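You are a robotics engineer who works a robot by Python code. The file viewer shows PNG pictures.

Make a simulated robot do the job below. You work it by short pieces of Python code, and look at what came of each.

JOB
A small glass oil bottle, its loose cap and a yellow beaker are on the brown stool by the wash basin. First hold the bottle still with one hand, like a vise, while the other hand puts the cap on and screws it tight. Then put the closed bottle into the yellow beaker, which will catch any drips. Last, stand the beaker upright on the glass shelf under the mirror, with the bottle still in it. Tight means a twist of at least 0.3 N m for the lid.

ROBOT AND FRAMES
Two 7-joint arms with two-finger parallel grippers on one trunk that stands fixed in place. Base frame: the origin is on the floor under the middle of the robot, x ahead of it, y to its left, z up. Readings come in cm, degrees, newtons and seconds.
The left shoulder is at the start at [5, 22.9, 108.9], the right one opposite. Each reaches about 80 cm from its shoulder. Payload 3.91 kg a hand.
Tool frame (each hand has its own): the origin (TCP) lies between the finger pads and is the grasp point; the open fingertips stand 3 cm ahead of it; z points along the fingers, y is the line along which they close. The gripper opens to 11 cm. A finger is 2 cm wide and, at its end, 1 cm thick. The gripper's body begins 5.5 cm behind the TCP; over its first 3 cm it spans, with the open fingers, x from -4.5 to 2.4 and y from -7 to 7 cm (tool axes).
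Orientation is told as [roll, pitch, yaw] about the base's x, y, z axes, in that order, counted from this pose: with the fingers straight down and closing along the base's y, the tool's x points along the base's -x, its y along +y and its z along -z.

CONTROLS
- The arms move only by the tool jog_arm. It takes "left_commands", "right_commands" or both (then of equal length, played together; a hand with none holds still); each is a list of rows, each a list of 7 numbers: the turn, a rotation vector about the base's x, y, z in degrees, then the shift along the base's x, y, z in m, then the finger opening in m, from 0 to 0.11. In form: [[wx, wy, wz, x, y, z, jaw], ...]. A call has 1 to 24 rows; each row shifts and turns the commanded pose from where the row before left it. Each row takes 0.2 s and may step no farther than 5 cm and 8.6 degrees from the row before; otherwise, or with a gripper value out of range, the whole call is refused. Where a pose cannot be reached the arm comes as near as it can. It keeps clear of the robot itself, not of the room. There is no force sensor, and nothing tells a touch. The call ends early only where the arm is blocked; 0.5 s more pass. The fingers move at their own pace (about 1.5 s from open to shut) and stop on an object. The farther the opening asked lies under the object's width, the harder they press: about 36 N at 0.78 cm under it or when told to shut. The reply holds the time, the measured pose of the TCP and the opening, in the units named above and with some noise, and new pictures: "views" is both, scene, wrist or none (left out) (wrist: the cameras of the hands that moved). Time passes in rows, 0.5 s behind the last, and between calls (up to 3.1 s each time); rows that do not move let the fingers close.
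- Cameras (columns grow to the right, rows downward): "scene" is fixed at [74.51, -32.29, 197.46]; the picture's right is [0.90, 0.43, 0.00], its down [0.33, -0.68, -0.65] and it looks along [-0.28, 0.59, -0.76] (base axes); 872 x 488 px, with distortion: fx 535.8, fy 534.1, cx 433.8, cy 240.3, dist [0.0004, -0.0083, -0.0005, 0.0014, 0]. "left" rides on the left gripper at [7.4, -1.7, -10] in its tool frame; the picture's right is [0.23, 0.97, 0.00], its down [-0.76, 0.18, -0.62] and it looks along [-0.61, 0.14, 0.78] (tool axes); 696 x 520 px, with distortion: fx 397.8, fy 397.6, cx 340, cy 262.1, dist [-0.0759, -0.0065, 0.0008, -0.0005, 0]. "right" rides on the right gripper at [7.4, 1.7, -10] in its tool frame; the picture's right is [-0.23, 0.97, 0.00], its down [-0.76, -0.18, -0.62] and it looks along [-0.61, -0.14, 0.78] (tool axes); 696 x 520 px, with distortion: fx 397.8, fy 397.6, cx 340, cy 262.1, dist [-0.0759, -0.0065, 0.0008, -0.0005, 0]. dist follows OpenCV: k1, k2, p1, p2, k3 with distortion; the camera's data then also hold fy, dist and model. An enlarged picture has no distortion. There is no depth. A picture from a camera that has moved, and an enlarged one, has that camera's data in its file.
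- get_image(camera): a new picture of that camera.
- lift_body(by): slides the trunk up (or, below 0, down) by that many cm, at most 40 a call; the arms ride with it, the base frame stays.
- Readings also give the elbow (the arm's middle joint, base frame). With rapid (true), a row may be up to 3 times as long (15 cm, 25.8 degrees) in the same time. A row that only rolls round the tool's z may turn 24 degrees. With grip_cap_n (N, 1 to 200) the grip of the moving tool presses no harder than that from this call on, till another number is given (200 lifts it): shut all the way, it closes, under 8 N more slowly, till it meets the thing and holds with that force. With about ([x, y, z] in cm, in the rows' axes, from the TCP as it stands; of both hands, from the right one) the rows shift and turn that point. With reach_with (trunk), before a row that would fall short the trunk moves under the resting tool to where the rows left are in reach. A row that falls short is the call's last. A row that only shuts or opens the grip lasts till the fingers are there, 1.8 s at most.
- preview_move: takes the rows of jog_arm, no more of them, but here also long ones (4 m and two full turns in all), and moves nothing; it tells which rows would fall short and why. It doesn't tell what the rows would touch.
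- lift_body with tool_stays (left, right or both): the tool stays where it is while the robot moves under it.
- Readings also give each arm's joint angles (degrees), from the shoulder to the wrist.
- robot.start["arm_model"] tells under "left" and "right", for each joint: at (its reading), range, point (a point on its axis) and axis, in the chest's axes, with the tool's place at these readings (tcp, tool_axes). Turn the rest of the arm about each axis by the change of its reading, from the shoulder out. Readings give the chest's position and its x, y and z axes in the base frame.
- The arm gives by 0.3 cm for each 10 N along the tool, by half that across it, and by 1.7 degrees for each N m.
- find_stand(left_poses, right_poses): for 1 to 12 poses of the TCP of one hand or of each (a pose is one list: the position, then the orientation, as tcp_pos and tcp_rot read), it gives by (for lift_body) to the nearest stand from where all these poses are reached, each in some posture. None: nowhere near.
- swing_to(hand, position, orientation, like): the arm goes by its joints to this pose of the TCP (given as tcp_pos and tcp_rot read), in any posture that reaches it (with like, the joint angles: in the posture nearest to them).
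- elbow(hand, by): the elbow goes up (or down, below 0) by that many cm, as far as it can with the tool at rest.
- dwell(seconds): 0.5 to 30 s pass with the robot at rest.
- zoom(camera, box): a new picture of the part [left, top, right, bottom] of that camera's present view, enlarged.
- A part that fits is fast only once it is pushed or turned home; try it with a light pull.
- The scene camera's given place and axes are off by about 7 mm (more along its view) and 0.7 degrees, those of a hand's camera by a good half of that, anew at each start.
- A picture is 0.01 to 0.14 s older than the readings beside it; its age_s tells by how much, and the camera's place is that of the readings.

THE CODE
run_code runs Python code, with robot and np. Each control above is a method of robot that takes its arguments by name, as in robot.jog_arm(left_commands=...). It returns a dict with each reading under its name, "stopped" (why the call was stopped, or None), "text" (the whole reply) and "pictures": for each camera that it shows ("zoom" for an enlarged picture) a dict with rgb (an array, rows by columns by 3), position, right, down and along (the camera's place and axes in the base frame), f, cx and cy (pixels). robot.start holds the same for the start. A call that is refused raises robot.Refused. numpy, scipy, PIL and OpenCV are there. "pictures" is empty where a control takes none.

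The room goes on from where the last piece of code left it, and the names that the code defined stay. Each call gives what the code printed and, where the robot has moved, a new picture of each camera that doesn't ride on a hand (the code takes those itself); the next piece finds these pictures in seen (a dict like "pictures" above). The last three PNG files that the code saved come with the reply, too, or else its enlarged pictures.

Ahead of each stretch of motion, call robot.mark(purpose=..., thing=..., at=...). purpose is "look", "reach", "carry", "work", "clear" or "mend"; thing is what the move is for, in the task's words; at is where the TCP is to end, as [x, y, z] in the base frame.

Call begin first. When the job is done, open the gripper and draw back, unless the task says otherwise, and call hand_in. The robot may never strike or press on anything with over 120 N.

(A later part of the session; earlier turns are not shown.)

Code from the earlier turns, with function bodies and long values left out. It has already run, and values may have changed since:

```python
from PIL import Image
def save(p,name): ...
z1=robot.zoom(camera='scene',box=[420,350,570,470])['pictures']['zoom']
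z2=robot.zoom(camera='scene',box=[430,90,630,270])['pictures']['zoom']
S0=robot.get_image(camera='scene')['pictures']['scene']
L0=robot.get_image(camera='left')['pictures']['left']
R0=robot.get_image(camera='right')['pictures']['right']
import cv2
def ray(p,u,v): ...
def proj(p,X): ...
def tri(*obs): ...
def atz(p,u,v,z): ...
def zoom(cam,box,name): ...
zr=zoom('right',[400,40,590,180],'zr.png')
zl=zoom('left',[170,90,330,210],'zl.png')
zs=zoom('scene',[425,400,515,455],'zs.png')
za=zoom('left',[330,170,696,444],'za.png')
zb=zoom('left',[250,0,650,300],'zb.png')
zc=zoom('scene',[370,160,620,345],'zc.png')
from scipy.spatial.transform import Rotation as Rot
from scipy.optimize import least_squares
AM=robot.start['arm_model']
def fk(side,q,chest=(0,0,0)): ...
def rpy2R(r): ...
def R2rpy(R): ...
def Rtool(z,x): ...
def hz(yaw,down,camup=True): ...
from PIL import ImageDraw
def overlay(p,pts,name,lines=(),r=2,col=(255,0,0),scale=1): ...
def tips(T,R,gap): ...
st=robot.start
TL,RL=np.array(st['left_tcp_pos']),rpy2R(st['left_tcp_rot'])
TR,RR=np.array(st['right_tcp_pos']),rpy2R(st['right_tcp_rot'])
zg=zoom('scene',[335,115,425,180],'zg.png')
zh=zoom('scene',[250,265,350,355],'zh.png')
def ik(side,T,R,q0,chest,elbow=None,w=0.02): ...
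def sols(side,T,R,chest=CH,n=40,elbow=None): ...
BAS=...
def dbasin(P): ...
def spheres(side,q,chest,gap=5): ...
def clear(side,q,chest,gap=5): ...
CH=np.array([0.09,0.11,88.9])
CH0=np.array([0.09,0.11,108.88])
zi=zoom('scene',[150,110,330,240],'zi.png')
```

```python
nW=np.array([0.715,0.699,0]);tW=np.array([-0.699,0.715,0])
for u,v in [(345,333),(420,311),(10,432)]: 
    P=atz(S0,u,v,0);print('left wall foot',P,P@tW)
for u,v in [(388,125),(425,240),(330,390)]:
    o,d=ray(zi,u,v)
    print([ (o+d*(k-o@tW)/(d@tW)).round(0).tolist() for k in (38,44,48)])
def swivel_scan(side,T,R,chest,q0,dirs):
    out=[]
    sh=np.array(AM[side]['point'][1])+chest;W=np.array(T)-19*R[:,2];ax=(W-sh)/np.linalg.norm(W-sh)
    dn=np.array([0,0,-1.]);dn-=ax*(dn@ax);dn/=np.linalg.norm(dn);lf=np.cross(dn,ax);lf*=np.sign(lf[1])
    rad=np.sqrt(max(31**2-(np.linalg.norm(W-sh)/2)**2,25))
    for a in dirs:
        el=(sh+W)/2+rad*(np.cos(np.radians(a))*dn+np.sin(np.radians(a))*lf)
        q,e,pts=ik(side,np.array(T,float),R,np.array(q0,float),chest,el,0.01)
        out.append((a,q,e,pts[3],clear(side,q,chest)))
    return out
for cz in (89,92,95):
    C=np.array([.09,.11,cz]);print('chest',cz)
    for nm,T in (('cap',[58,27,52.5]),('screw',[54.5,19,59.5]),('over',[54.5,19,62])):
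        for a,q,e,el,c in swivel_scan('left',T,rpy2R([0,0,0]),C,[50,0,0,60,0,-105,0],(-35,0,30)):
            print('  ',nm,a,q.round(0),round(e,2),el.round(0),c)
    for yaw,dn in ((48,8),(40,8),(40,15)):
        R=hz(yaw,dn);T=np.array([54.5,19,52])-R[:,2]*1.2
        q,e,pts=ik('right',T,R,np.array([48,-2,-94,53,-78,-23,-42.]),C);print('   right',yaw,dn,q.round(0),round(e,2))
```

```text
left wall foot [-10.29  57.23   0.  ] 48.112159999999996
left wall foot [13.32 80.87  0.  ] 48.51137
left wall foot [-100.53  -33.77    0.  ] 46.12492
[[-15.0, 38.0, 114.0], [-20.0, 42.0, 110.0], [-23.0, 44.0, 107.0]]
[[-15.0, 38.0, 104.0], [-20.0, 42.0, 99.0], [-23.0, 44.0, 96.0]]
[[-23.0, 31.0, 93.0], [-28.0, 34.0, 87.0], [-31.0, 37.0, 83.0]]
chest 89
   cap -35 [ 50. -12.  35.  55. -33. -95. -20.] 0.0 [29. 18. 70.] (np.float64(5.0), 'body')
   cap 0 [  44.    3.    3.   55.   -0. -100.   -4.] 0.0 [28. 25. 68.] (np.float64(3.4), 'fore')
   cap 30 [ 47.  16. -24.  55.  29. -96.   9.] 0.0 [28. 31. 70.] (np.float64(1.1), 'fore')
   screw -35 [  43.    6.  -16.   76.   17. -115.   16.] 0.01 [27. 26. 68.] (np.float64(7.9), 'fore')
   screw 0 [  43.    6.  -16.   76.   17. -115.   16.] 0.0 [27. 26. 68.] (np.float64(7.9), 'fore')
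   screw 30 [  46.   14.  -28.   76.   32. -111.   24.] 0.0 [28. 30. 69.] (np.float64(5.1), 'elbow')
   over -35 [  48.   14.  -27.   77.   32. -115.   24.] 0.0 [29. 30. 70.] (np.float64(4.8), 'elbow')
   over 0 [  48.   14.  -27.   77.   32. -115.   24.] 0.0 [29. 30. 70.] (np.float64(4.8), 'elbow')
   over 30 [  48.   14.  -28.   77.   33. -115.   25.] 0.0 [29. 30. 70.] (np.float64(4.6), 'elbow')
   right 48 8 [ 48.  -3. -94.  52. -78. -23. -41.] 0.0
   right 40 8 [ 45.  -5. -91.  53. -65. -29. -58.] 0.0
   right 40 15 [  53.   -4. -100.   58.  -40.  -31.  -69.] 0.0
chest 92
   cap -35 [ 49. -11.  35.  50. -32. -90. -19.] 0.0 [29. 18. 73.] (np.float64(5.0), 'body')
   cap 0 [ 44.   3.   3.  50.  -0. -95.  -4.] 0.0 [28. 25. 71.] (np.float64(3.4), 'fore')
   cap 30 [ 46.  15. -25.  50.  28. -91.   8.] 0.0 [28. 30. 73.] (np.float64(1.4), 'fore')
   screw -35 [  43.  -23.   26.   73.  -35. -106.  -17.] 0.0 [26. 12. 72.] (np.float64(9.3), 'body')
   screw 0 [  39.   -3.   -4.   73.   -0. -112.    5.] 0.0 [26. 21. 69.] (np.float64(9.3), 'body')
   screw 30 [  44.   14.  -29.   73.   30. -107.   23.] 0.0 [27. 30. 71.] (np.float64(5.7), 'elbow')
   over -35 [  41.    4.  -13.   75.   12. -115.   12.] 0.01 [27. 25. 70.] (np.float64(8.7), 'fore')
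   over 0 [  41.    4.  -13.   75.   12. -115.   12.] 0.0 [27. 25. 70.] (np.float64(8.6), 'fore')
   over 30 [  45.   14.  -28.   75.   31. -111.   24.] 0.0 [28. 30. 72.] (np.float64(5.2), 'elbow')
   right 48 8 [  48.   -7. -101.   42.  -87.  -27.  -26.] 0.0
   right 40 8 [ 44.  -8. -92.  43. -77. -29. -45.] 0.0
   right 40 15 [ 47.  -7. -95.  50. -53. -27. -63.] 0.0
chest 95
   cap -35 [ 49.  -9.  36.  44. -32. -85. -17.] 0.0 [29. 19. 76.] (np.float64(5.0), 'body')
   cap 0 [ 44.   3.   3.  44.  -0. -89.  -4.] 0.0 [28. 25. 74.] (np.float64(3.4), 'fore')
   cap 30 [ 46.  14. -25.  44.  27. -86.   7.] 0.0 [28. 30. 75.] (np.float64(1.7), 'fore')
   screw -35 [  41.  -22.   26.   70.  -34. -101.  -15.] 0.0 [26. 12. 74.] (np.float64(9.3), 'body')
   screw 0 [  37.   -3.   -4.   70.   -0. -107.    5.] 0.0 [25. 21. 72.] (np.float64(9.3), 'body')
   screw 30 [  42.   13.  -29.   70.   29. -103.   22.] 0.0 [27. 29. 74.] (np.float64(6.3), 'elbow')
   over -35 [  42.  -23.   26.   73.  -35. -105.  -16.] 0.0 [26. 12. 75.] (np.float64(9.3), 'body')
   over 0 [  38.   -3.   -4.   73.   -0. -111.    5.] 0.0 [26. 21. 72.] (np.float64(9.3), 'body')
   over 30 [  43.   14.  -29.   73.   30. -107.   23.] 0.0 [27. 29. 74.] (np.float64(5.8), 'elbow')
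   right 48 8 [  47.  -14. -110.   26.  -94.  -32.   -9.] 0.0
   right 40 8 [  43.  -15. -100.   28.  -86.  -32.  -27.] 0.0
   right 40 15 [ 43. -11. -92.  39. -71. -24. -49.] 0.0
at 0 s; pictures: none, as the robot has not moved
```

```python
DROP=17
qL0=np.array(st['left_joint angles']);qR0=np.array(st['right_joint angles'])
Rv=hz(45,8);Tv=np.array([54.5,19,52])-Rv[:,2]*10+[0,0,3+DROP]
for el in ([22,-25,88],[25,-28,95],[20,-20,84]):
    qR1,e,pts=ik('right',Tv,Rv,np.array([48,-2,-94,53,-78,-23,-42.]),CH0,np.array(el),.01);print(qR1.round(0),e.round(2),pts[3])
qR1,e,pts=ik('right',Tv,Rv,np.array([48,-2,-94,53,-78,-23,-42.]),CH0,np.array([25,-28,95]),.01)
for a in np.linspace(0,1,9):
    q=qR0*(1-a)+qR1*a;T,R,pts,_=fk('right',q,CH0);print('  R',T.round(0),R[:,2],pts[3].round(0),clear('right',q,CH0,11))
Tc=np.array([56.5,24.5,62+DROP]);Rc=rpy2R([0,0,90])
qL1,e,pts=ik('left',Tc,Rc,np.array([45,-8,20,65,-20,-105,75.]),CH0,np.array([28,18,89]),.01);print(qL1.round(0),e,pts[3])
for a in np.linspace(0,1,11):
    q=qL0*(1-a)+qL1*a;T,R,pts,_=fk('left',q,CH0);print('  L',T.round(0),R[:,2],pts[3].round(0),clear('left',q,CH0,11))
print(Tv,R2rpy(Rv))
```

```text
[ 38.  14. -85.  81. -60. -27. -74.] 0.0 [ 24.16 -28.21  84.97]
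[  55.   12. -109.   81.  -54.  -42.  -58.] 0.0 [ 29.89 -27.21  90.7 ]
[ 24.  10. -65.  81. -56. -14. -97.] 0.0 [ 18.28 -26.33  80.98]
  R [ 35.   1. 129.] [ 0.  0. -1.] [ 24. -23. 133.] (np.float64(51.3), 'finger')
  R [ 42.   6. 122.] [-0.03  0.26 -0.97] [ 28. -23. 129.] (np.float64(43.5), 'finger')
  R [ 47.  10. 114.] [-0.04  0.49 -0.87] [ 32. -24. 124.] (np.float64(36.3), 'finger')
  R [ 51.  14. 107.] [-0.    0.67 -0.74] [ 34. -24. 119.] (np.float64(29.0), 'finger')
  R [ 53.  16. 100.] [ 0.08  0.81 -0.58] [ 36. -25. 113.] (np.float64(21.3), 'finger')
  R [54. 17. 93.] [ 0.2   0.88 -0.43] [ 36. -25. 107.] (np.float64(15.6), 'finger')
  R [54. 17. 86.] [ 0.36  0.88 -0.3 ] [ 35. -26. 101.] (np.float64(12.8), 'finger')
  R [51. 15. 79.] [ 0.53  0.82 -0.2 ] [ 33. -27.  96.] (np.float64(12.9), 'finger')
  R [47. 12. 73.] [ 0.7   0.7  -0.14] [ 30. -27.  91.] (np.float64(15.1), 'finger')
[  46.  -10.   19.   69.  -22. -111.   76.] 5.5059445012339684e-05 [28.51 18.08 89.08]
  L [ 27.  41. 129.] [-0. -0. -1.] [  1.  41. 134.] (np.float64(36.3), 'upper')
  L [ 28.  49. 125.] [ 0.1 -0.  -1. ] [  1.  47. 128.] (np.float64(36.3), 'upper')
  L [ 30.  56. 120.] [ 0.17 -0.01 -0.99] [  3.  52. 121.] (np.float64(33.8), 'finger')
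  L [ 33.  60. 113.] [ 0.22 -0.02 -0.97] [  5.  54. 114.] (np.float64(26.6), 'finger')
  L [ 36.  62. 105.] [ 0.24 -0.03 -0.97] [  9.  54. 106.] (np.float64(18.7), 'finger')
  L [40. 62. 97.] [ 0.24 -0.04 -0.97] [ 13.  52. 100.] (np.float64(10.8), 'finger')
  L [45. 58. 90.] [ 0.21 -0.06 -0.98] [17. 47. 94.] (np.float64(3.7), 'finger')
  L [49. 53. 84.] [ 0.16 -0.07 -0.98] [22. 42. 90.] (np.float64(-2.0), 'finger')
  L [53. 44. 80.] [ 0.1  -0.07 -0.99] [25. 34. 88.] (np.float64(-5.6), 'finger')
  L [55. 35. 78.] [ 0.04 -0.05 -1.  ] [28. 26. 88.] (-2.2, 'finger')
  L [56. 24. 79.] [ 0. -0. -1.] [29. 18. 89.] (np.float64(8.3), 'body')
[47.5  12.   73.39] [   0.   82. -135.]
at 0 s; pictures: none, as the robot has not moved
```

```python
def tilt(yawroll,dirdeg,ang):
    # fingers-down pose with given yaw, then the fingers lean toward heading dirdeg by ang
    a=np.radians(dirdeg);ax=np.array([np.sin(a),-np.cos(a),0])
    return Rot.from_rotvec(ax*np.radians(ang)).as_matrix()@rpy2R([0,0,yawroll])
print(tilt(0,0,30)[:,2])
for T,ang in (([48,20,95],45),([45,20,92],40),([50,18,92],35),([45,15,90],35),([42,18,88],30),([50,20,90],30),([40,15,85],25)):
    R=tilt(90,0,ang)
    q1,e,pts=ik('left',np.array(T,float),R,np.array([35,-8,20,85,-20,-105,75.]),CH0,np.array([22,18,84]),.01)
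    dev=0;cl=99;nmax=0;zmin=999
    for a in np.linspace(0,1,21):
        q=qL0*(1-a)+q1*a;t,r,p,_=fk('left',q,CH0);u=(np.array(T)-TL)/np.linalg.norm(np.array(T)-TL)
        dev=max(dev,np.linalg.norm((t-TL)-u*((t-TL)@u)));cl=min(cl,clear('left',q,CH0,11)[0])
        nmax=max(nmax,max(c@nW+r_ for _,c,r_ in spheres('left',q,CH0,11)));zmin=min(zmin,t[2])
    print(T,ang,q1.round(0),round(e,2),'dev',round(dev,1),'basin',cl,'nmax',round(nmax,1),'zmin',round(zmin,1))
print('spout',tri((zb,335,325),(zc,387,190)))
```

```text
[ 0.5   0.   -0.87]
[48, 20, 95] 45 [  26.   -9.   -2.  130.  -10. -110.   85.] 0.0 dev 24.7 basin 1.3 nmax 66.4 zmin 88.3
[45, 20, 92] 40 [  20.   -9.   -3.  133.  -10. -113.   85.] 0.0 dev 24.0 basin -0.6 nmax 65.7 zmin 86.2
[50, 18, 92] 35 [  29.   -9.   -4.  119.  -10. -113.   89.] 0.0 dev 26.4 basin -0.6 nmax 67.9 zmin 86.1
[45, 15, 90] 35 [  20.   -6.  -14.  128.  -11. -115.   98.] 0.0 dev 27.7 basin -3.0 nmax 66.3 zmin 82.5
[42, 18, 88] 30 [  14.  -20.   -2.  133.  -22. -115.   77.] 0.0 dev 25.2 basin -3.1 nmax 66.1 zmin 82.3
[50, 20, 90] 30 [  29.  -10.    0.  116.  -11. -115.   85.] 0.0 dev 25.2 basin -1.0 nmax 68.3 zmin 86.0
[40, 15, 85] 25 [   9.  -20.   -9.  131.  -24. -115.   83.] 0.0 dev 27.3 basin -4.5 nmax 66.3 zmin 78.1
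spout (array([41.88, 63.16, 84.19]), [0.07, 0.07])
at 0 s; pictures: none, as the robot has not moved
```

```python
for T,ang in (([52,24,100],50),([55,24,102],50),([52,25,105],60),([55,25,105],55),([58,24,100],45),([50,26,108],65),([56,26,110],60)):
  for el in ([22,20,84],[22,30,84]):
    R=tilt(90,0,ang)
    q1,e,pts=ik('left',np.array(T,float),R,np.array([35,-8,20,85,-20,-105,75.]),CH0,np.array(el),.01)
    dev=0;cl=99;nmax=0;zmin=999
    for a in np.linspace(0,1,21):
        q=qL0*(1-a)+q1*a;t,r,p,_=fk('left',q,CH0);u=(np.array(T)-TL)/np.linalg.norm(np.array(T)-TL)
        dev=max(dev,np.linalg.norm((t-TL)-u*((t-TL)@u)));cl=min(cl,clear('left',q,CH0,11)[0])
        nmax=max(nmax,max(c@nW+r_ for _,c,r_ in spheres('left',q,CH0,11)));zmin=min(zmin,t[2])
    print(T,ang,q1.round(0),round(e,2),'dev',round(dev,1),'basin',cl,'nmax',round(nmax,1),'zmin',round(zmin,1))
```

```text
[52, 24, 100] 50 [  36.   -6.    5.  123.   -4. -109.   82.] 0.0 dev 22.9 basin 3.9 nmax 67.3 zmin 94.5
[52, 24, 100] 50 [  36.   13.   -6.  123.   12. -108.  102.] 0.0 dev 22.9 basin 3.8 nmax 66.6 zmin 94.2
[55, 24, 102] 50 [  42.   -5.    5.  116.   -4. -108.   83.] 0.0 dev 23.9 basin 3.7 nmax 68.7 zmin 96.0
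[55, 24, 102] 50 [  42.   12.   -6.  116.   12. -107.  101.] 0.0 dev 23.9 basin 3.8 nmax 68.0 zmin 95.7
[52, 25, 105] 60 [  39.   -5.    7.  127.   -2. -105.   81.] 0.0 dev 22.4 basin 3.8 nmax 67.1 zmin 97.9
[52, 25, 105] 60 [  39.   13.   -3.  127.   11. -104.  100.] 0.0 dev 22.5 basin 3.7 nmax 66.2 zmin 97.6
[55, 25, 105] 55 [  45.   -5.    7.  117.   -3. -107.   82.] 0.0 dev 23.4 basin 3.8 nmax 68.5 zmin 98.3
[55, 25, 105] 55 [  44.   13.   -4.  117.   12. -105.  100.] 0.0 dev 23.5 basin 4.0 nmax 67.8 zmin 97.9
[58, 24, 100] 45 [  45.   -5.    6.  106.   -5. -106.   83.] 0.0 dev 24.8 basin 3.8 nmax 70.8 zmin 94.9
[58, 24, 100] 45 [  45.   12.   -8.  106.   12. -105.  101.] 0.0 dev 24.8 basin 4.0 nmax 70.0 zmin 94.5
[50, 26, 108] 65 [  41.   -5.    9.  131.   -1. -107.   80.] 0.0 dev 21.5 basin 3.7 nmax 66.5 zmin 100.2
[50, 26, 108] 65 [  40.   13.    0.  131.   12. -105.   99.] 0.0 dev 21.6 basin 3.8 nmax 65.0 zmin 99.9
[56, 26, 110] 60 [  52.   -3.    8.  115.   -2. -106.   81.] 0.0 dev 23.5 basin 4.4 nmax 69.4 zmin 101.9
[56, 26, 110] 60 [  51.   13.   -3.  115.   13. -105.   98.] 0.0 dev 23.6 basin 4.8 nmax 68.7 zmin 101.4
at 0 s; pictures: none, as the robot has not moved
```

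```python
PICS={'S0':('scene',S0),'L0':('left',L0),'R0':('right',R0)}
def show(r):
    global last
    last=r
    print('t',r.get('t'),'stopped',r['stopped'])
    for s in('left','right'):
        if s+'_tcp_pos' in r: print(' ',s,r[s+'_tcp_pos'],r[s+'_tcp_rot'],r[s+'_finger_gap'],r[s+'_joint angles'],'el',r[s+'_elbow'])
    print('  chest',r.get('chest position'))
    return r
qR1,e,pts=ik('right',Tv,Rv,np.array([48,-2,-94,53,-78,-23,-42.]),CH0,np.array([25,-28,95]),.01)
robot.mark(purpose='reach',thing='oil bottle',at=[float(x) for x in Tv.round(1)])
r=show(robot.swing_to(hand='right',position=[float(x) for x in Tv],orientation=[float(x) for x in R2rpy(Rv)],like=[float(x) for x in qR1]))
print(r['text'])
R1=robot.get_image(camera='right')['pictures']['right'];save(R1,'r1.png')
```

```text
t 4.2 stopped None
  left [27.01, 41.3, 128.75] [-0.2, 0.2, 0.0] 11.01 [14.9, 143.2, 8.0, 83.1, 143.7, -115.3, 2.5] el [0.38, 41.06, 133.55]
  right [47.51, 11.91, 73.44] [0.4, 82.2, -134.8] 11.01 [52.8, 12.1, -105.9, 81.1, -55.2, -40.1, -59.6] el [29.15, -27.38, 89.84]
  chest [0.09, 0.11, 108.83]
t: 4.2
left_tcp_pos: [27.01, 41.3, 128.75]
left_tcp_rot: [-0.2, 0.2, 0.0]
left_finger_gap: 11.01
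left_joint angles: [14.9, 143.2, 8.0, 83.1, 143.7, -115.3, 2.5]
left_elbow: [0.38, 41.06, 133.55]
right_tcp_pos: [47.51, 11.91, 73.44]
right_tcp_rot: [0.4, 82.2, -134.8]
right_finger_gap: 11.01
right_joint angles: [52.8, 12.1, -105.9, 81.1, -55.2, -40.1, -59.6]
right_elbow: [29.15, -27.38, 89.84]
trunk travel left (down, up): [-30.9, 19.4]
chest position: [0.09, 0.11, 108.83]
chest axes: [[1.0, 0.0, 0.0], [0.0, 1.0, 0.0], [0.0, 0.0, 1.0]]
at 4 s; pictures: scene, r1.png
```

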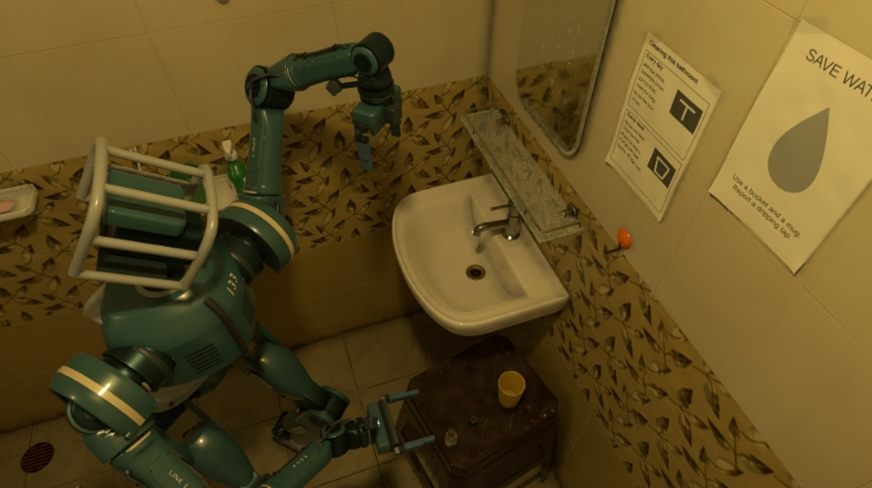

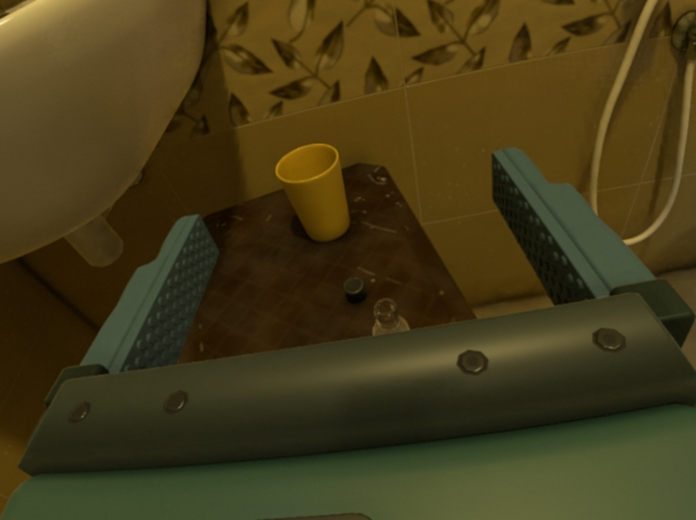

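```python
zr1=zoom('right',[250,130,490,340],'zr1.png')
zs1=zoom('scene',[360,375,480,460],'zs1.png');rR1=last
T1=np.array([54,24,101.]);Rl1=tilt(90,0,50)
qL1,e,pts=ik('left',T1,Rl1,np.array([35,-8,20,85,-20,-105,75.]),CH0,np.array([22,20,84]),.01);print(qL1,e)
robot.mark(purpose='reach',thing='cap',at=[float(x) for x in T1])
try:
    r=show(robot.swing_to(hand='left',position=[float(x) for x in T1],orientation=[float(x) for x in R2rpy(Rl1)],like=[float(x) for x in qL1]))
    L1=robot.get_image(camera='left')['pictures']['left'];save(L1,'l1.png')
except robot.Refused as ex: print('refused',ex)
```

```text
[  39.68   -5.24    5.25  118.52   -4.4  -107.69   82.54] 0.0006142616951122658
t 7.8 stopped None
  left [54.0, 23.94, 100.96] [-49.8, -0.1, 90.0] 11.01 [68.2, 54.4, -55.4, 118.2, 44.7, -82.0, 144.7] el [23.24, 47.09, 103.02]
  right [47.49, 11.93, 73.43] [0.1, 82.1, -135.1] 11.01 [52.9, 11.9, -106.3, 80.7, -55.5, -40.1, -58.8] el [29.19, -27.62, 90.04]
  chest [-0.02, 0.12, 109.22]
at 8 s; pictures: scene, zr1.png, zs1.png, l1.png
```

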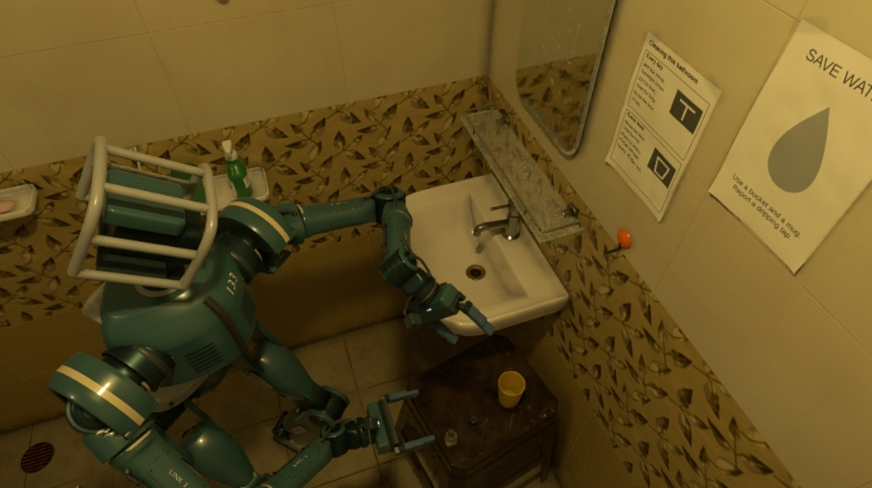

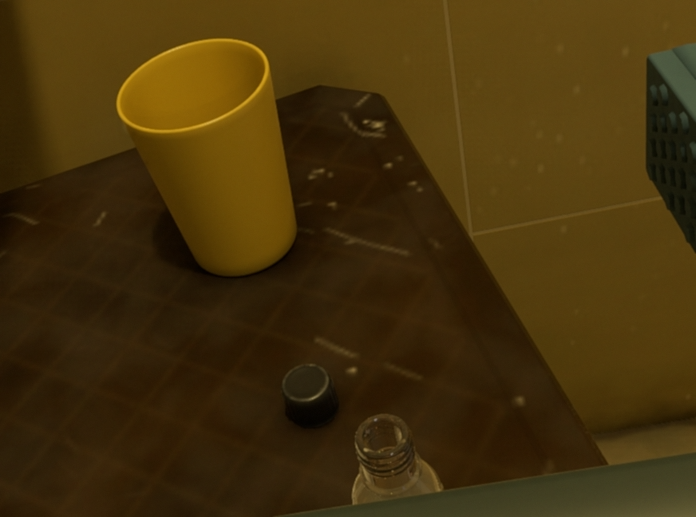

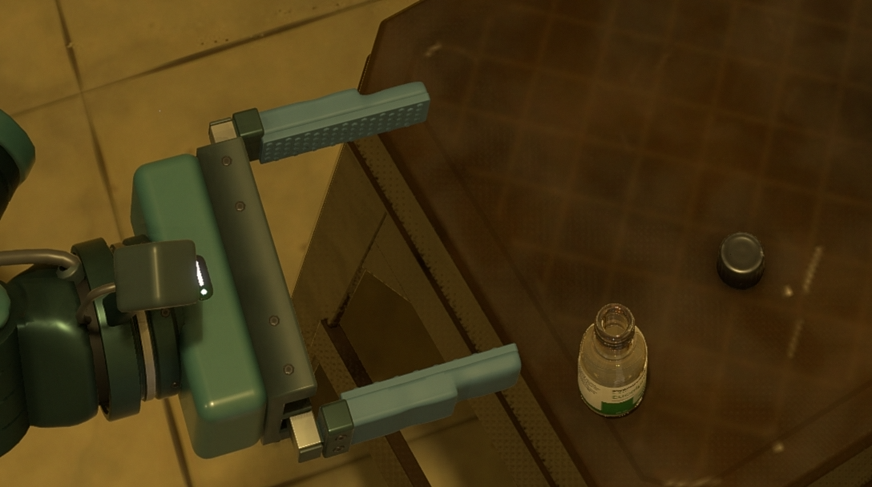

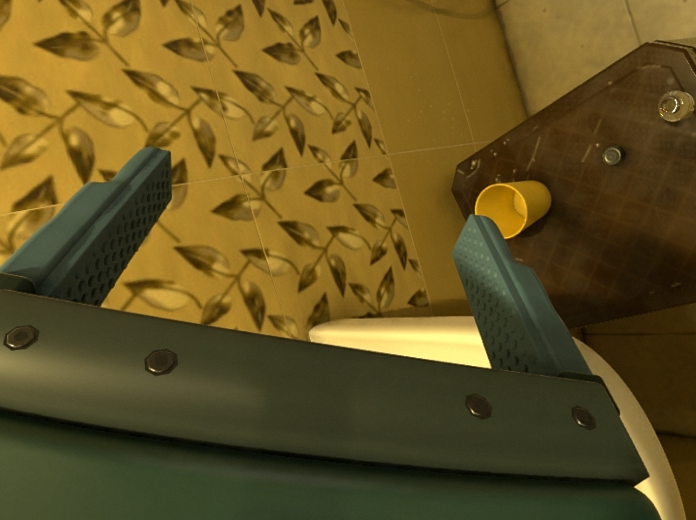

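```python
zl1=zoom('left',[450,60,696,250],'zl1.png');rL1=last
qn=np.array(last['left_joint angles']);Cn=np.array(last['chest position'])
for T,ang in (([56.5,24,79],0),([56.5,22,82],10),([56,22,85],20)):
  for el in ([28,18,88],[28,23,86]):
    R=tilt(90,0,ang)
    q1,e,pts=ik('left',np.array(T,float),R,np.array([45,-8,20,70,-20,-105,75.]),Cn,np.array(el),.01)
    print(T,ang,q1.round(0),round(e,2),pts[3])
    print('    ',[(fk('left',qn*(1-a)+q1*a,Cn)[0].round(0).tolist(),float(clear('left',qn*(1-a)+q1*a,Cn,11)[0])) for a in (.25,.5,.75,1)])
```

```text
[56.5, 24, 79] 0 [  46.  -10.   17.   68.  -20. -111.   77.] 0.0 [28.29 18.43 89.2 ]
     [([60.0, 25.0, 107.0], 10.8), ([63.0, 29.0, 105.0], 8.1), ([63.0, 30.0, 94.0], 9.6), ([56.0, 24.0, 79.0], 8.7)]
[56.5, 24, 79] 0 [  44.   -0.    2.   68.   -2. -112.   88.] 0.0 [28.02 23.06 88.39]
     [([59.0, 25.0, 103.0], 10.8), ([62.0, 28.0, 100.0], 7.7), ([62.0, 28.0, 91.0], 7.7), ([56.0, 24.0, 79.0], 8.7)]
[56.5, 22, 82] 10 [  41.  -10.   11.   81.  -15. -110.   81.] 0.0 [26.53 17.82 87.46]
     [([59.0, 23.0, 106.0], 10.3), ([62.0, 25.0, 104.0], 7.4), ([62.0, 26.0, 95.0], 9.6), ([57.0, 22.0, 82.0], 10.9)]
[56.5, 22, 82] 10 [  40.    0.   -2.   81.    1. -111.   92.] 0.0 [26.53 23.02 86.85]
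     [([58.0, 24.0, 103.0], 10.5), ([61.0, 24.0, 100.0], 7.0), ([61.0, 24.0, 93.0], 7.3), ([57.0, 22.0, 82.0], 10.9)]
[56, 22, 85] 20 [  37.  -11.    9.   93.  -14. -108.   80.] 0.0 [24.95 17.48 86.08]
     [([58.0, 21.0, 105.0], 9.9), ([60.0, 22.0, 105.0], 6.9), ([60.0, 23.0, 97.0], 9.7), ([56.0, 22.0, 85.0], 11.0)]
[56, 22, 85] 20 [  36.    0.   -2.   93.    1. -109.   92.] 0.0 [24.99 23.09 85.46]
     [([57.0, 22.0, 103.0], 10.1), ([59.0, 22.0, 101.0], 6.5), ([59.0, 23.0, 95.0], 7.1), ([56.0, 22.0, 85.0], 11.0)]
at 8 s; pictures: zl1.png
```

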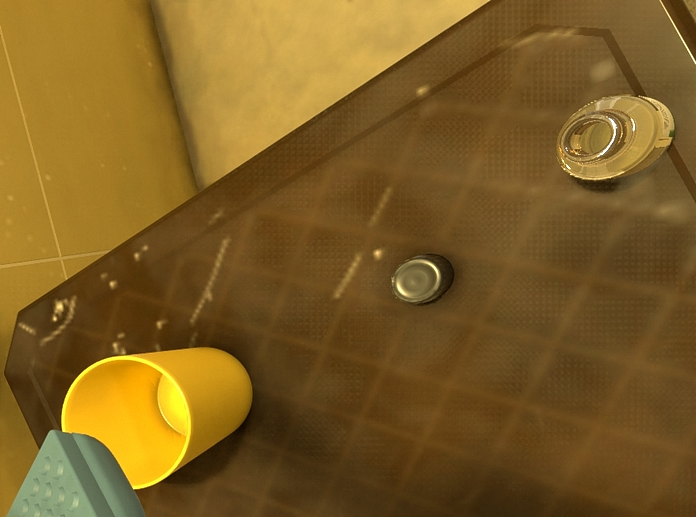

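```python
def pair(cam,boxes,name):
    ps=[robot.zoom(camera=cam,box=b)['pictures']['zoom'] for b in boxes]
    Image.fromarray(np.concatenate([p['rgb'] for p in ps],1)).save(name);return ps
fl=pair('left',[[90,130,230,235],[410,195,550,300]],'fl.png')
fr=pair('right',[[130,195,270,300],[450,130,590,235]],'fr.png')
```

```text
at 8 s; pictures: fl.png, fr.png
```

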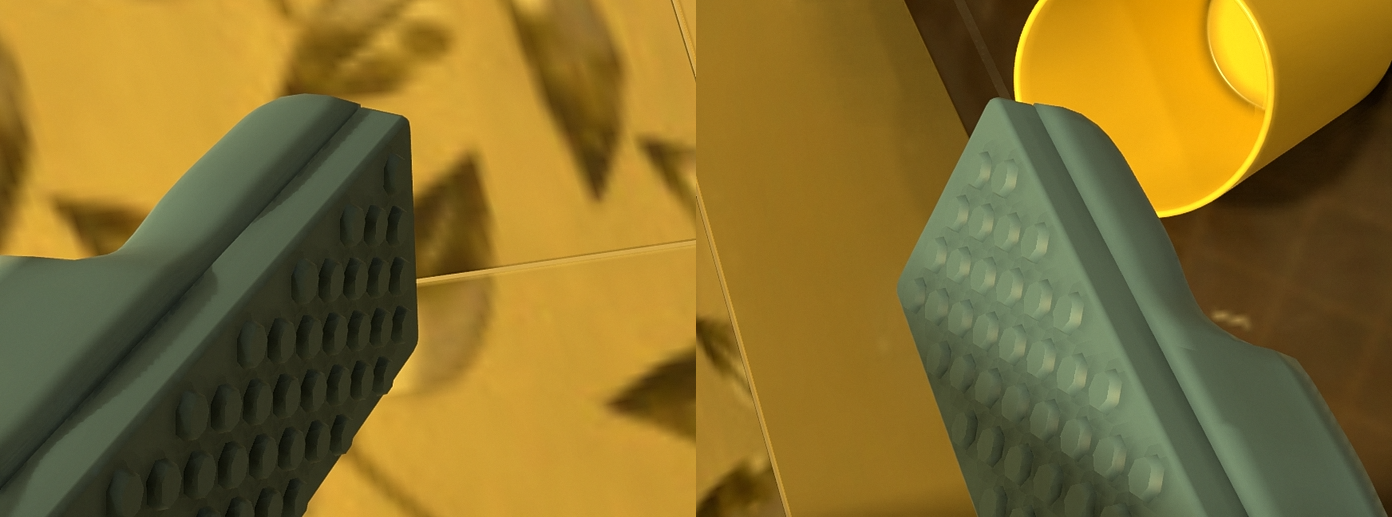

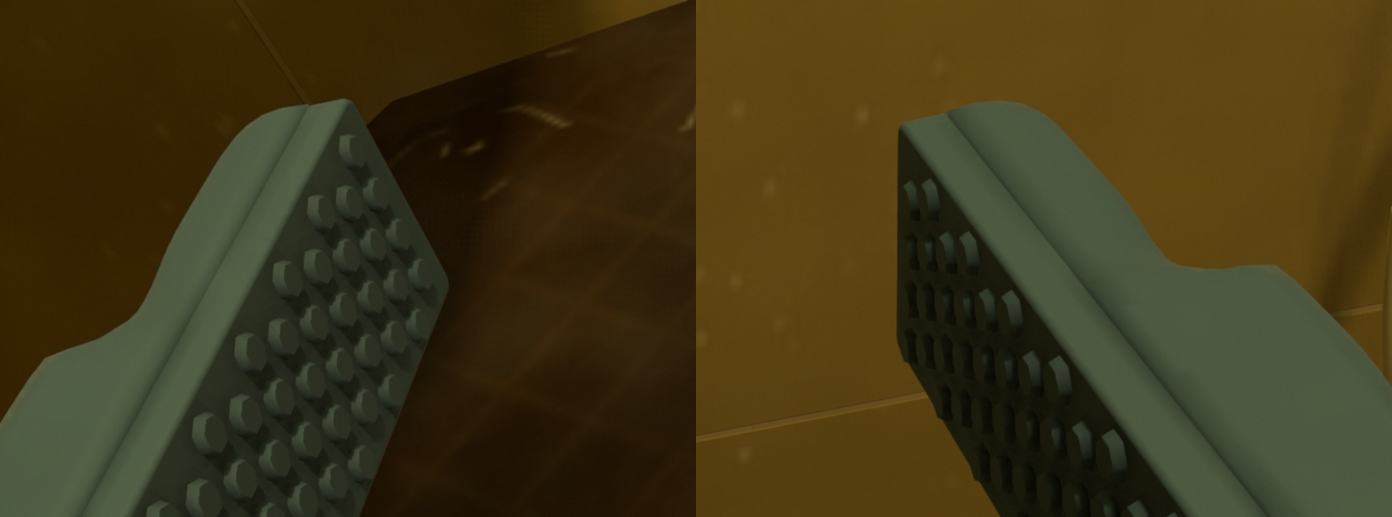

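```python
OBS=[]  # (cam, pic, name or tool-pt spec, u, v)
def ob(cam,p,**kw):
    for k,(u,v) in kw.items(): OBS.append((cam,p,k,u,v))
ob('right',zr,A=(275,246),B=(165,310),cap=(283,212),mouth=(171,217),rim=(507,317))
ob('left',zl,A=(350,267),B=(219,281),cap=(351,235),mouth=(172,183))
ob('scene',zs,A=(540,229),B=(525,470),cap=(468,167),mouth=(272,274))
ob('right',zr1,A=(352,371),B=(519,401),cap=(306,382),mouth=(382,434),rim=(194,86),C=(389,166),D=(333,205),E=(413,185))
ob('left',zl1,A=(378,254),B=(422,91),cap=(416,279),mouth=(591,137),rim=(127,421),C=(113,284),D=(161,325),E=(139,252))
ob('scene',z1,rim=(504,135),C=(588,286),D=(538,253),E=(566,313))
ob('left',zb,drain=(297,268),dot=(188,484));ob('scene',zc,drain=(385,295),dot=(591,349))
ob('left',za,post1=(613,124),post2=(114,316));ob('scene',z2,post1=(284,119),post2=(423,335))
FOBS=[] # (cam,pic,T,R,gap,sx,sy,u,v)
def pose(r,s): return np.array(r[s+'_tcp_pos']),rpy2R(r[s+'_tcp_rot']),r[s+'_finger_gap']
def own(cam,p):
    # tool pose from the picture's nominal camera pose
    s=-1 if cam=='left' else 1
    M=np.array([[-s*.2272,.9738,0],[-.7622,-s*.1778,-.6224],[-.6061,-s*.1414,.7827]])
    Rc=np.stack([p['right'],p['down'],p['along']],1);R=Rc@M
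    return np.array(p['position'])-R@np.array([7.4,s*1.7,-10]),R
print(own('left',fl[0])[0],pose(last,'left')[0],own('right',fr[0])[0],pose(last,'right')[0],own('left',L0)[0],own('right',R0)[0])
for cam,ps,uv in (('left',fl,[(409,117),(417,345),(297,97),(201,291)]),('right',fr,[(349,98),(449,284),(203,125),(201,345)])):
    T,R,g=pose(last,cam)
    for i,(u,v) in enumerate(uv): FOBS.append((cam,ps[i//2],T,R,g,1 if i%2==0 else -1,-1 if i<2 else 1,u,v))
T,R,g=pose(rR1,'right')
FOBS+= [('scene',zs1,T,R,g,1,-1,429,97),('scene',zs1,T,R,g,-1,-1,429,119),('scene',zs1,T,R,g,1,1,516,344)]
FOBS+= [('scene',zg,TL,RL,11.01,-1,1,576,168),('scene',zg,TL,RL,11.01,1,1,517,152)]
CAMS=['scene','left','right'];DEL={c:np.zeros(6) for c in CAMS}
def fix(cam,p,d=None):
    d=DEL[cam] if d is None else d
    Rc=np.stack([p['right'],p['down'],p['along']],1);q=dict(p)
    q['position']=np.array(p['position'])+Rc@d[3:]
    R2=Rc@Rot.from_rotvec(np.radians(d[:3])).as_matrix();q['right'],q['down'],q['along']=R2.T
    return q
PTS={}
def BA(verbose=True,flat='ABCDE'):
    global PAD
    names=sorted({o[2] for o in OBS})
    X0=[tri(*[(o[1],o[3],o[4]) for o in OBS if o[2]==n])[0] for n in names]
    def f(x,det=False):
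        D={c:x[6*i:6*i+6] for i,c in enumerate(CAMS)};pad=x[18:21];P=dict(zip(names,x[21:].reshape(-1,3)));e=[];info=[]
        for cam,p,n,u,v in OBS:
            q=fix(cam,p,D[cam]);dist=np.linalg.norm(P[n]-q['position'])
            sig=np.hypot(np.hypot(1.5,p['f']*np.radians(0.02 if cam=='scene' else .07)),p['f']*.03/dist)
            r=(proj(q,P[n])[0]-[u,v]);e.append(r/sig);info.append((cam,n,(r/sig).round(1)))
        for cam,p,T,R,g,sx,sy,u,v in FOBS:
            X=T+R@np.array([sx*pad[0],sy*(g/2+pad[1]),pad[2]]);q=fix(cam,p,D[cam]);dist=np.linalg.norm(X-q['position'])
            sig=np.hypot(2,p['f']*(.1 if cam=='scene' else .03)/dist)
            r=(proj(q,X)[0]-[u,v]);e.append(r/sig);info.append((cam,'pad',(r/sig).round(1)))
        e.append(D['scene']/[.5,.5,.5,.5,.5,1.]);e.append(D['left']/[.35,.35,.35,.35,.35,.5]);e.append(D['right']/[.35,.35,.35,.35,.35,.5])
        e.append((pad-[1,0.03,3])/[.1,.08,.1])
        zz=np.array([P[n][2] for n in flat if n in P]);e.append((zz-zz.mean())/.03)
        return info if det else np.concatenate(e)
    s=least_squares(f,np.concatenate([np.zeros(18),[1,0,3],np.ravel(X0)]))
    sd=np.sqrt(np.diag(np.linalg.inv(s.jac.T@s.jac)))
    for i,c in enumerate(CAMS): DEL[c]=s.x[6*i:6*i+6];print(c,DEL[c],'+-',sd[6*i:6*i+6])
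    PAD=s.x[18:21];print('pad',PAD,'cost',s.cost,len(s.fun)-len(s.x))
    for i,n in enumerate(names): PTS[n]=s.x[21+3*i:24+3*i];print(n,PTS[n],'+-',sd[21+3*i:24+3*i])
    if verbose: print([ (a,b,c.tolist()) for a,b,c in f(s.x,True) if np.abs(c).max()>1.8])
BA()
```

```text
[ 53.88  24.09 101.08] [ 54.    23.94 100.96] [47.52 11.99 73.16] [47.49 11.93 73.43] [ 26.98  41.26 128.86] [ 35.28   1.45 128.5 ]
scene [ 0.5  -0.21  0.13  0.24  0.23  0.04] +- [0.14 0.16 0.1  0.34 0.34 0.25]
left [ 0.15 -0.33 -0.06  0.75 -0.25  0.11] +- [0.07 0.05 0.07 0.03 0.07 0.13]
right [-0.54 -0.18  0.17 -0.1  -0.31 -0.51] +- [0.08 0.08 0.12 0.03 0.06 0.13]
pad [0.97 0.08 3.03] cost 16.950516468450004 77
A [60.4  27.06 48.95] +- [0.09 0.08 0.13]
B [62.92 19.82 48.95] +- [0.09 0.07 0.12]
C [72.8  34.73 48.95] +- [0.11 0.1  0.13]
D [68.79 35.49 48.95] +- [0.11 0.1  0.13]
E [72.1  32.36 48.95] +- [0.11 0.1  0.13]
cap [57.77 27.13 50.81] +- [0.09 0.08 0.17]
dot [66.99 55.73 81.18] +- [0.16 0.21 0.31]
drain [42.26 62.96 67.88] +- [0.16 0.25 0.43]
mouth [54.44 19.03 57.04] +- [0.08 0.07 0.14]
post1 [ 32.99  78.25 106.36] +- [0.11 0.32 0.28]
post2 [ 55.7   55.7  106.33] +- [0.14 0.14 0.18]
rim [64.24 37.82 58.86] +- [0.1  0.12 0.17]
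[]
at 8 s; pictures: none, as the robot has not moved
```

```python
for i in range(5):
    r=robot.get_image(camera='right');p=r['pictures']['right']
    print([k for k in r if k!='pictures'] if i==0 else '',r.get('t'),r.get('right_tcp_pos'),r.get('right_tcp_rot'),p['position'],own('right',p)[0],R2rpy(own('right',p)[1]),p['along']*100)
print(r['text'])
```

```text
['stopped', 'text', 'taken'] None None None [42.43  4.51 81.86] [47.52 11.99 73.16] [   0.02   82.09 -135.02] [ 38.97  58.9  -70.8 ]
 None None None [42.43  4.51 81.86] [47.52 11.99 73.16] [   0.02   82.09 -135.02] [ 38.97  58.9  -70.8 ]
 None None None [42.43  4.51 81.86] [47.52 11.99 73.16] [   0.02   82.09 -135.02] [ 38.97  58.9  -70.8 ]
 None None None [42.43  4.51 81.86] [47.52 11.99 73.16] [   0.02   82.09 -135.02] [ 38.97  58.9  -70.8 ]
 None None None [42.43  4.51 81.86] [47.52 11.99 73.16] [   0.02   82.09 -135.02] [ 38.97  58.9  -70.8 ]
taken
at 8 s; pictures: none, as the robot has not moved
```

```python
for cam,p,r in (('left',L0,st),('right',R0,st),('right',R1,rR1),('right',fr[0],rL1),('left',L1,rL1)):
    T,R,g=pose(r,cam);To,Ro=own(cam,p);Tf,Rf,_,_=fk(cam,r[cam+'_joint angles'],r['chest position'])
    print(cam,'own-read',To-T,'tool',R.T@(To-T),'rot',np.degrees(Rot.from_matrix(R.T@Ro).as_rotvec()),'| fk-read',Tf-T,np.degrees(Rot.from_matrix(R.T@Rf).as_rotvec()))
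```

```text
left own-read [-0.04 -0.04  0.12] tool [ 0.04 -0.04 -0.12] rot [-0.18 -0.18  0.01] | fk-read [0.   0.08 0.  ] [-0.08 -0.17 -0.01]
right own-read [ 0.11  0.02 -0.03] tool [-0.11  0.02  0.03] rot [0.01 0.1  0.01] | fk-read [0.1  0.03 0.07] [-0.08  0.05  0.05]
right own-read [-0.    0.25 -0.18] tool [-0.15 -0.18  0.2 ] rot [-0.04 -0.05 -0.  ] | fk-read [ 0.07  0.15 -0.09] [-0.02  0.01 -0.03]
right own-read [ 0.03  0.06 -0.27] tool [-0.26 -0.03  0.1 ] rot [ 0.16 -0.01 -0.01] | fk-read [-0.03  0.17  0.13] [0.13 0.05 0.09]
left own-read [-0.12  0.15  0.12] tool [-0.15 -0.01 -0.17] rot [-0.01  0.02 -0.18] | fk-read [0.02 0.16 0.19] [ 0.05 -0.08 -0.22]
at 8 s; pictures: none, as the robot has not moved
```

```python
T2=np.array([57,24.5,79.]);Rl2=rpy2R([0,0,90])
q2,e,pts=ik('left',T2,Rl2,np.array([45,-8,20,70,-20,-105,75.]),Cn,np.array([28,19,88]),.01);print(q2,e)
robot.mark(purpose='reach',thing='cap',at=[float(x) for x in T2])
try:
    r=show(robot.swing_to(hand='left',position=[float(x) for x in T2],orientation=[0,0,90],like=[float(x) for x in q2]))
    L2=robot.get_image(camera='left')['pictures']['left'];save(L2,'l2.png');rL2=last
except robot.Refused as ex: print('refused',ex)
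```

```text
[  46.43   -7.56   15.03   66.43  -17.08 -110.28   78.75] 0.00021153822050549588
t 10.9 stopped None
  left [56.95, 24.53, 79.05] [0.1, 0.2, 89.9] 11.01 [46.8, -7.7, 15.4, 66.8, -17.4, -111.0, 78.2] el [28.96, 19.5, 89.33]
  right [47.5, 11.93, 73.44] [0.2, 82.1, -135.0] 11.01 [53.2, 12.0, -106.2, 81.2, -54.9, -40.2, -59.4] el [29.42, -27.62, 89.93]
  chest [0.02, -0.05, 108.87]
at 11 s; pictures: scene, l2.png
```

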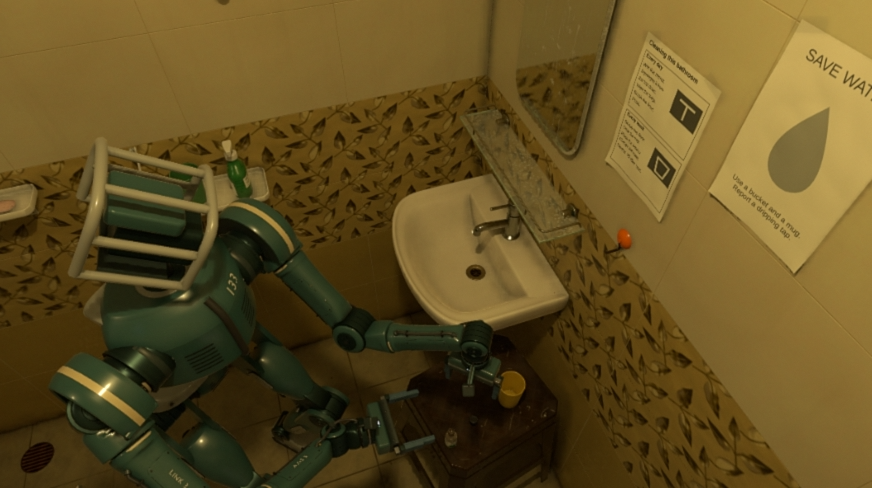

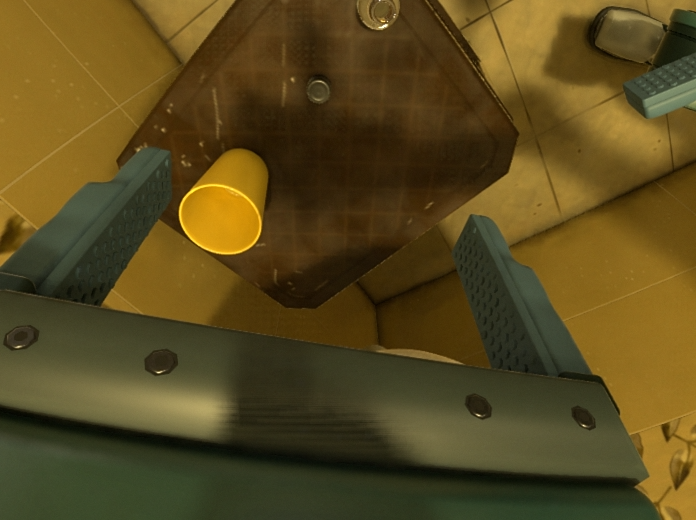

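```python
zl2=zoom('left',[140,0,460,260],'zl2.png')
print(min(clear('left',last['left_joint angles'],np.array(last['chest position'])-[0,0,d],11) for d in range(0,18)))
robot.mark(purpose='reach',thing='oil bottle and cap',at=[47.5,12,56.4])
r=show(robot.lift_body(by=-17));r3=r
L3=robot.get_image(camera='left')['pictures']['left'];save(L3,'l3.png')
R3=robot.get_image(camera='right')['pictures']['right'];save(R3,'r3.png')
```

```text
(np.float64(6.8), 'fore')
t 13.5 stopped None
  left [56.95, 24.56, 62.11] [0.0, 0.1, 89.9] 11.01 [46.6, -7.7, 15.5, 66.5, -17.4, -110.5, 78.2] el [28.48, 19.43, 72.48]
  right [47.56, 12.06, 56.34] [0.1, 82.1, -135.0] 11.01 [53.0, 11.8, -106.4, 80.6, -55.6, -40.2, -58.7] el [29.32, -27.39, 73.26]
  chest [0.07, 0.05, 92.01]
at 14 s; pictures: scene, zl2.png, l3.png, r3.png
```

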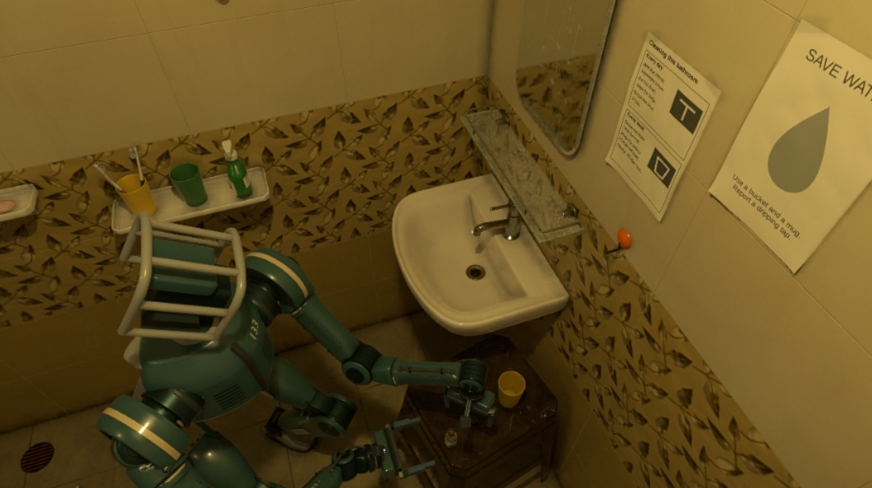

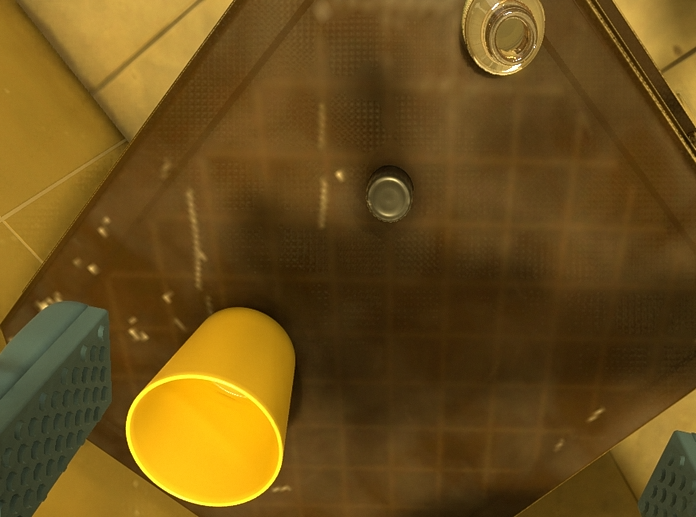

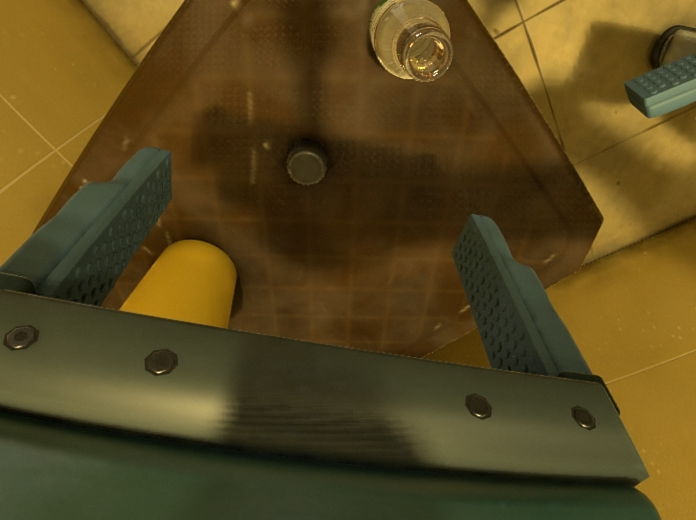

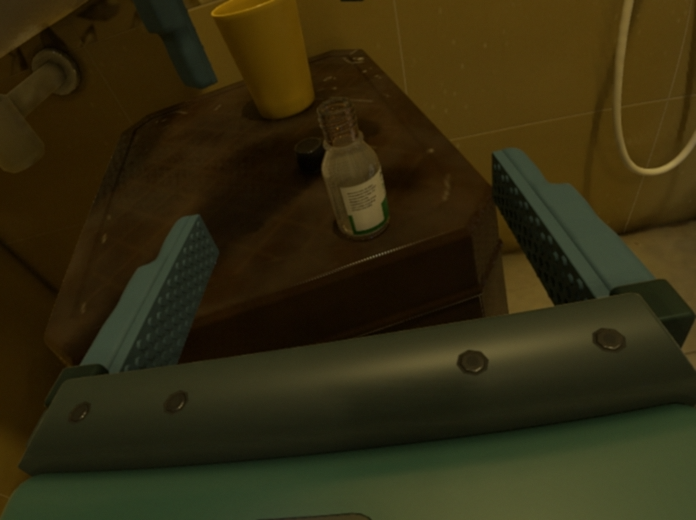

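```python
def zoomb(cam,box,name,gamma=.6):
    p=robot.zoom(camera=cam,box=box)['pictures']['zoom']
    a=(255*(p['rgb']/255.)**gamma).astype(np.uint8);Image.fromarray(a).save(name);p=dict(p);p['rgb']=a;return p
zr3=zoomb('right',[240,85,460,250],'zr3.png')
zl3=zoomb('left',[230,0,490,195],'zl3.png',.8)
zl3b=zoomb('left',[250,120,360,202],'zl3b.png')
```

```text
at 14 s; pictures: zr3.png, zl3.png, zl3b.png
```

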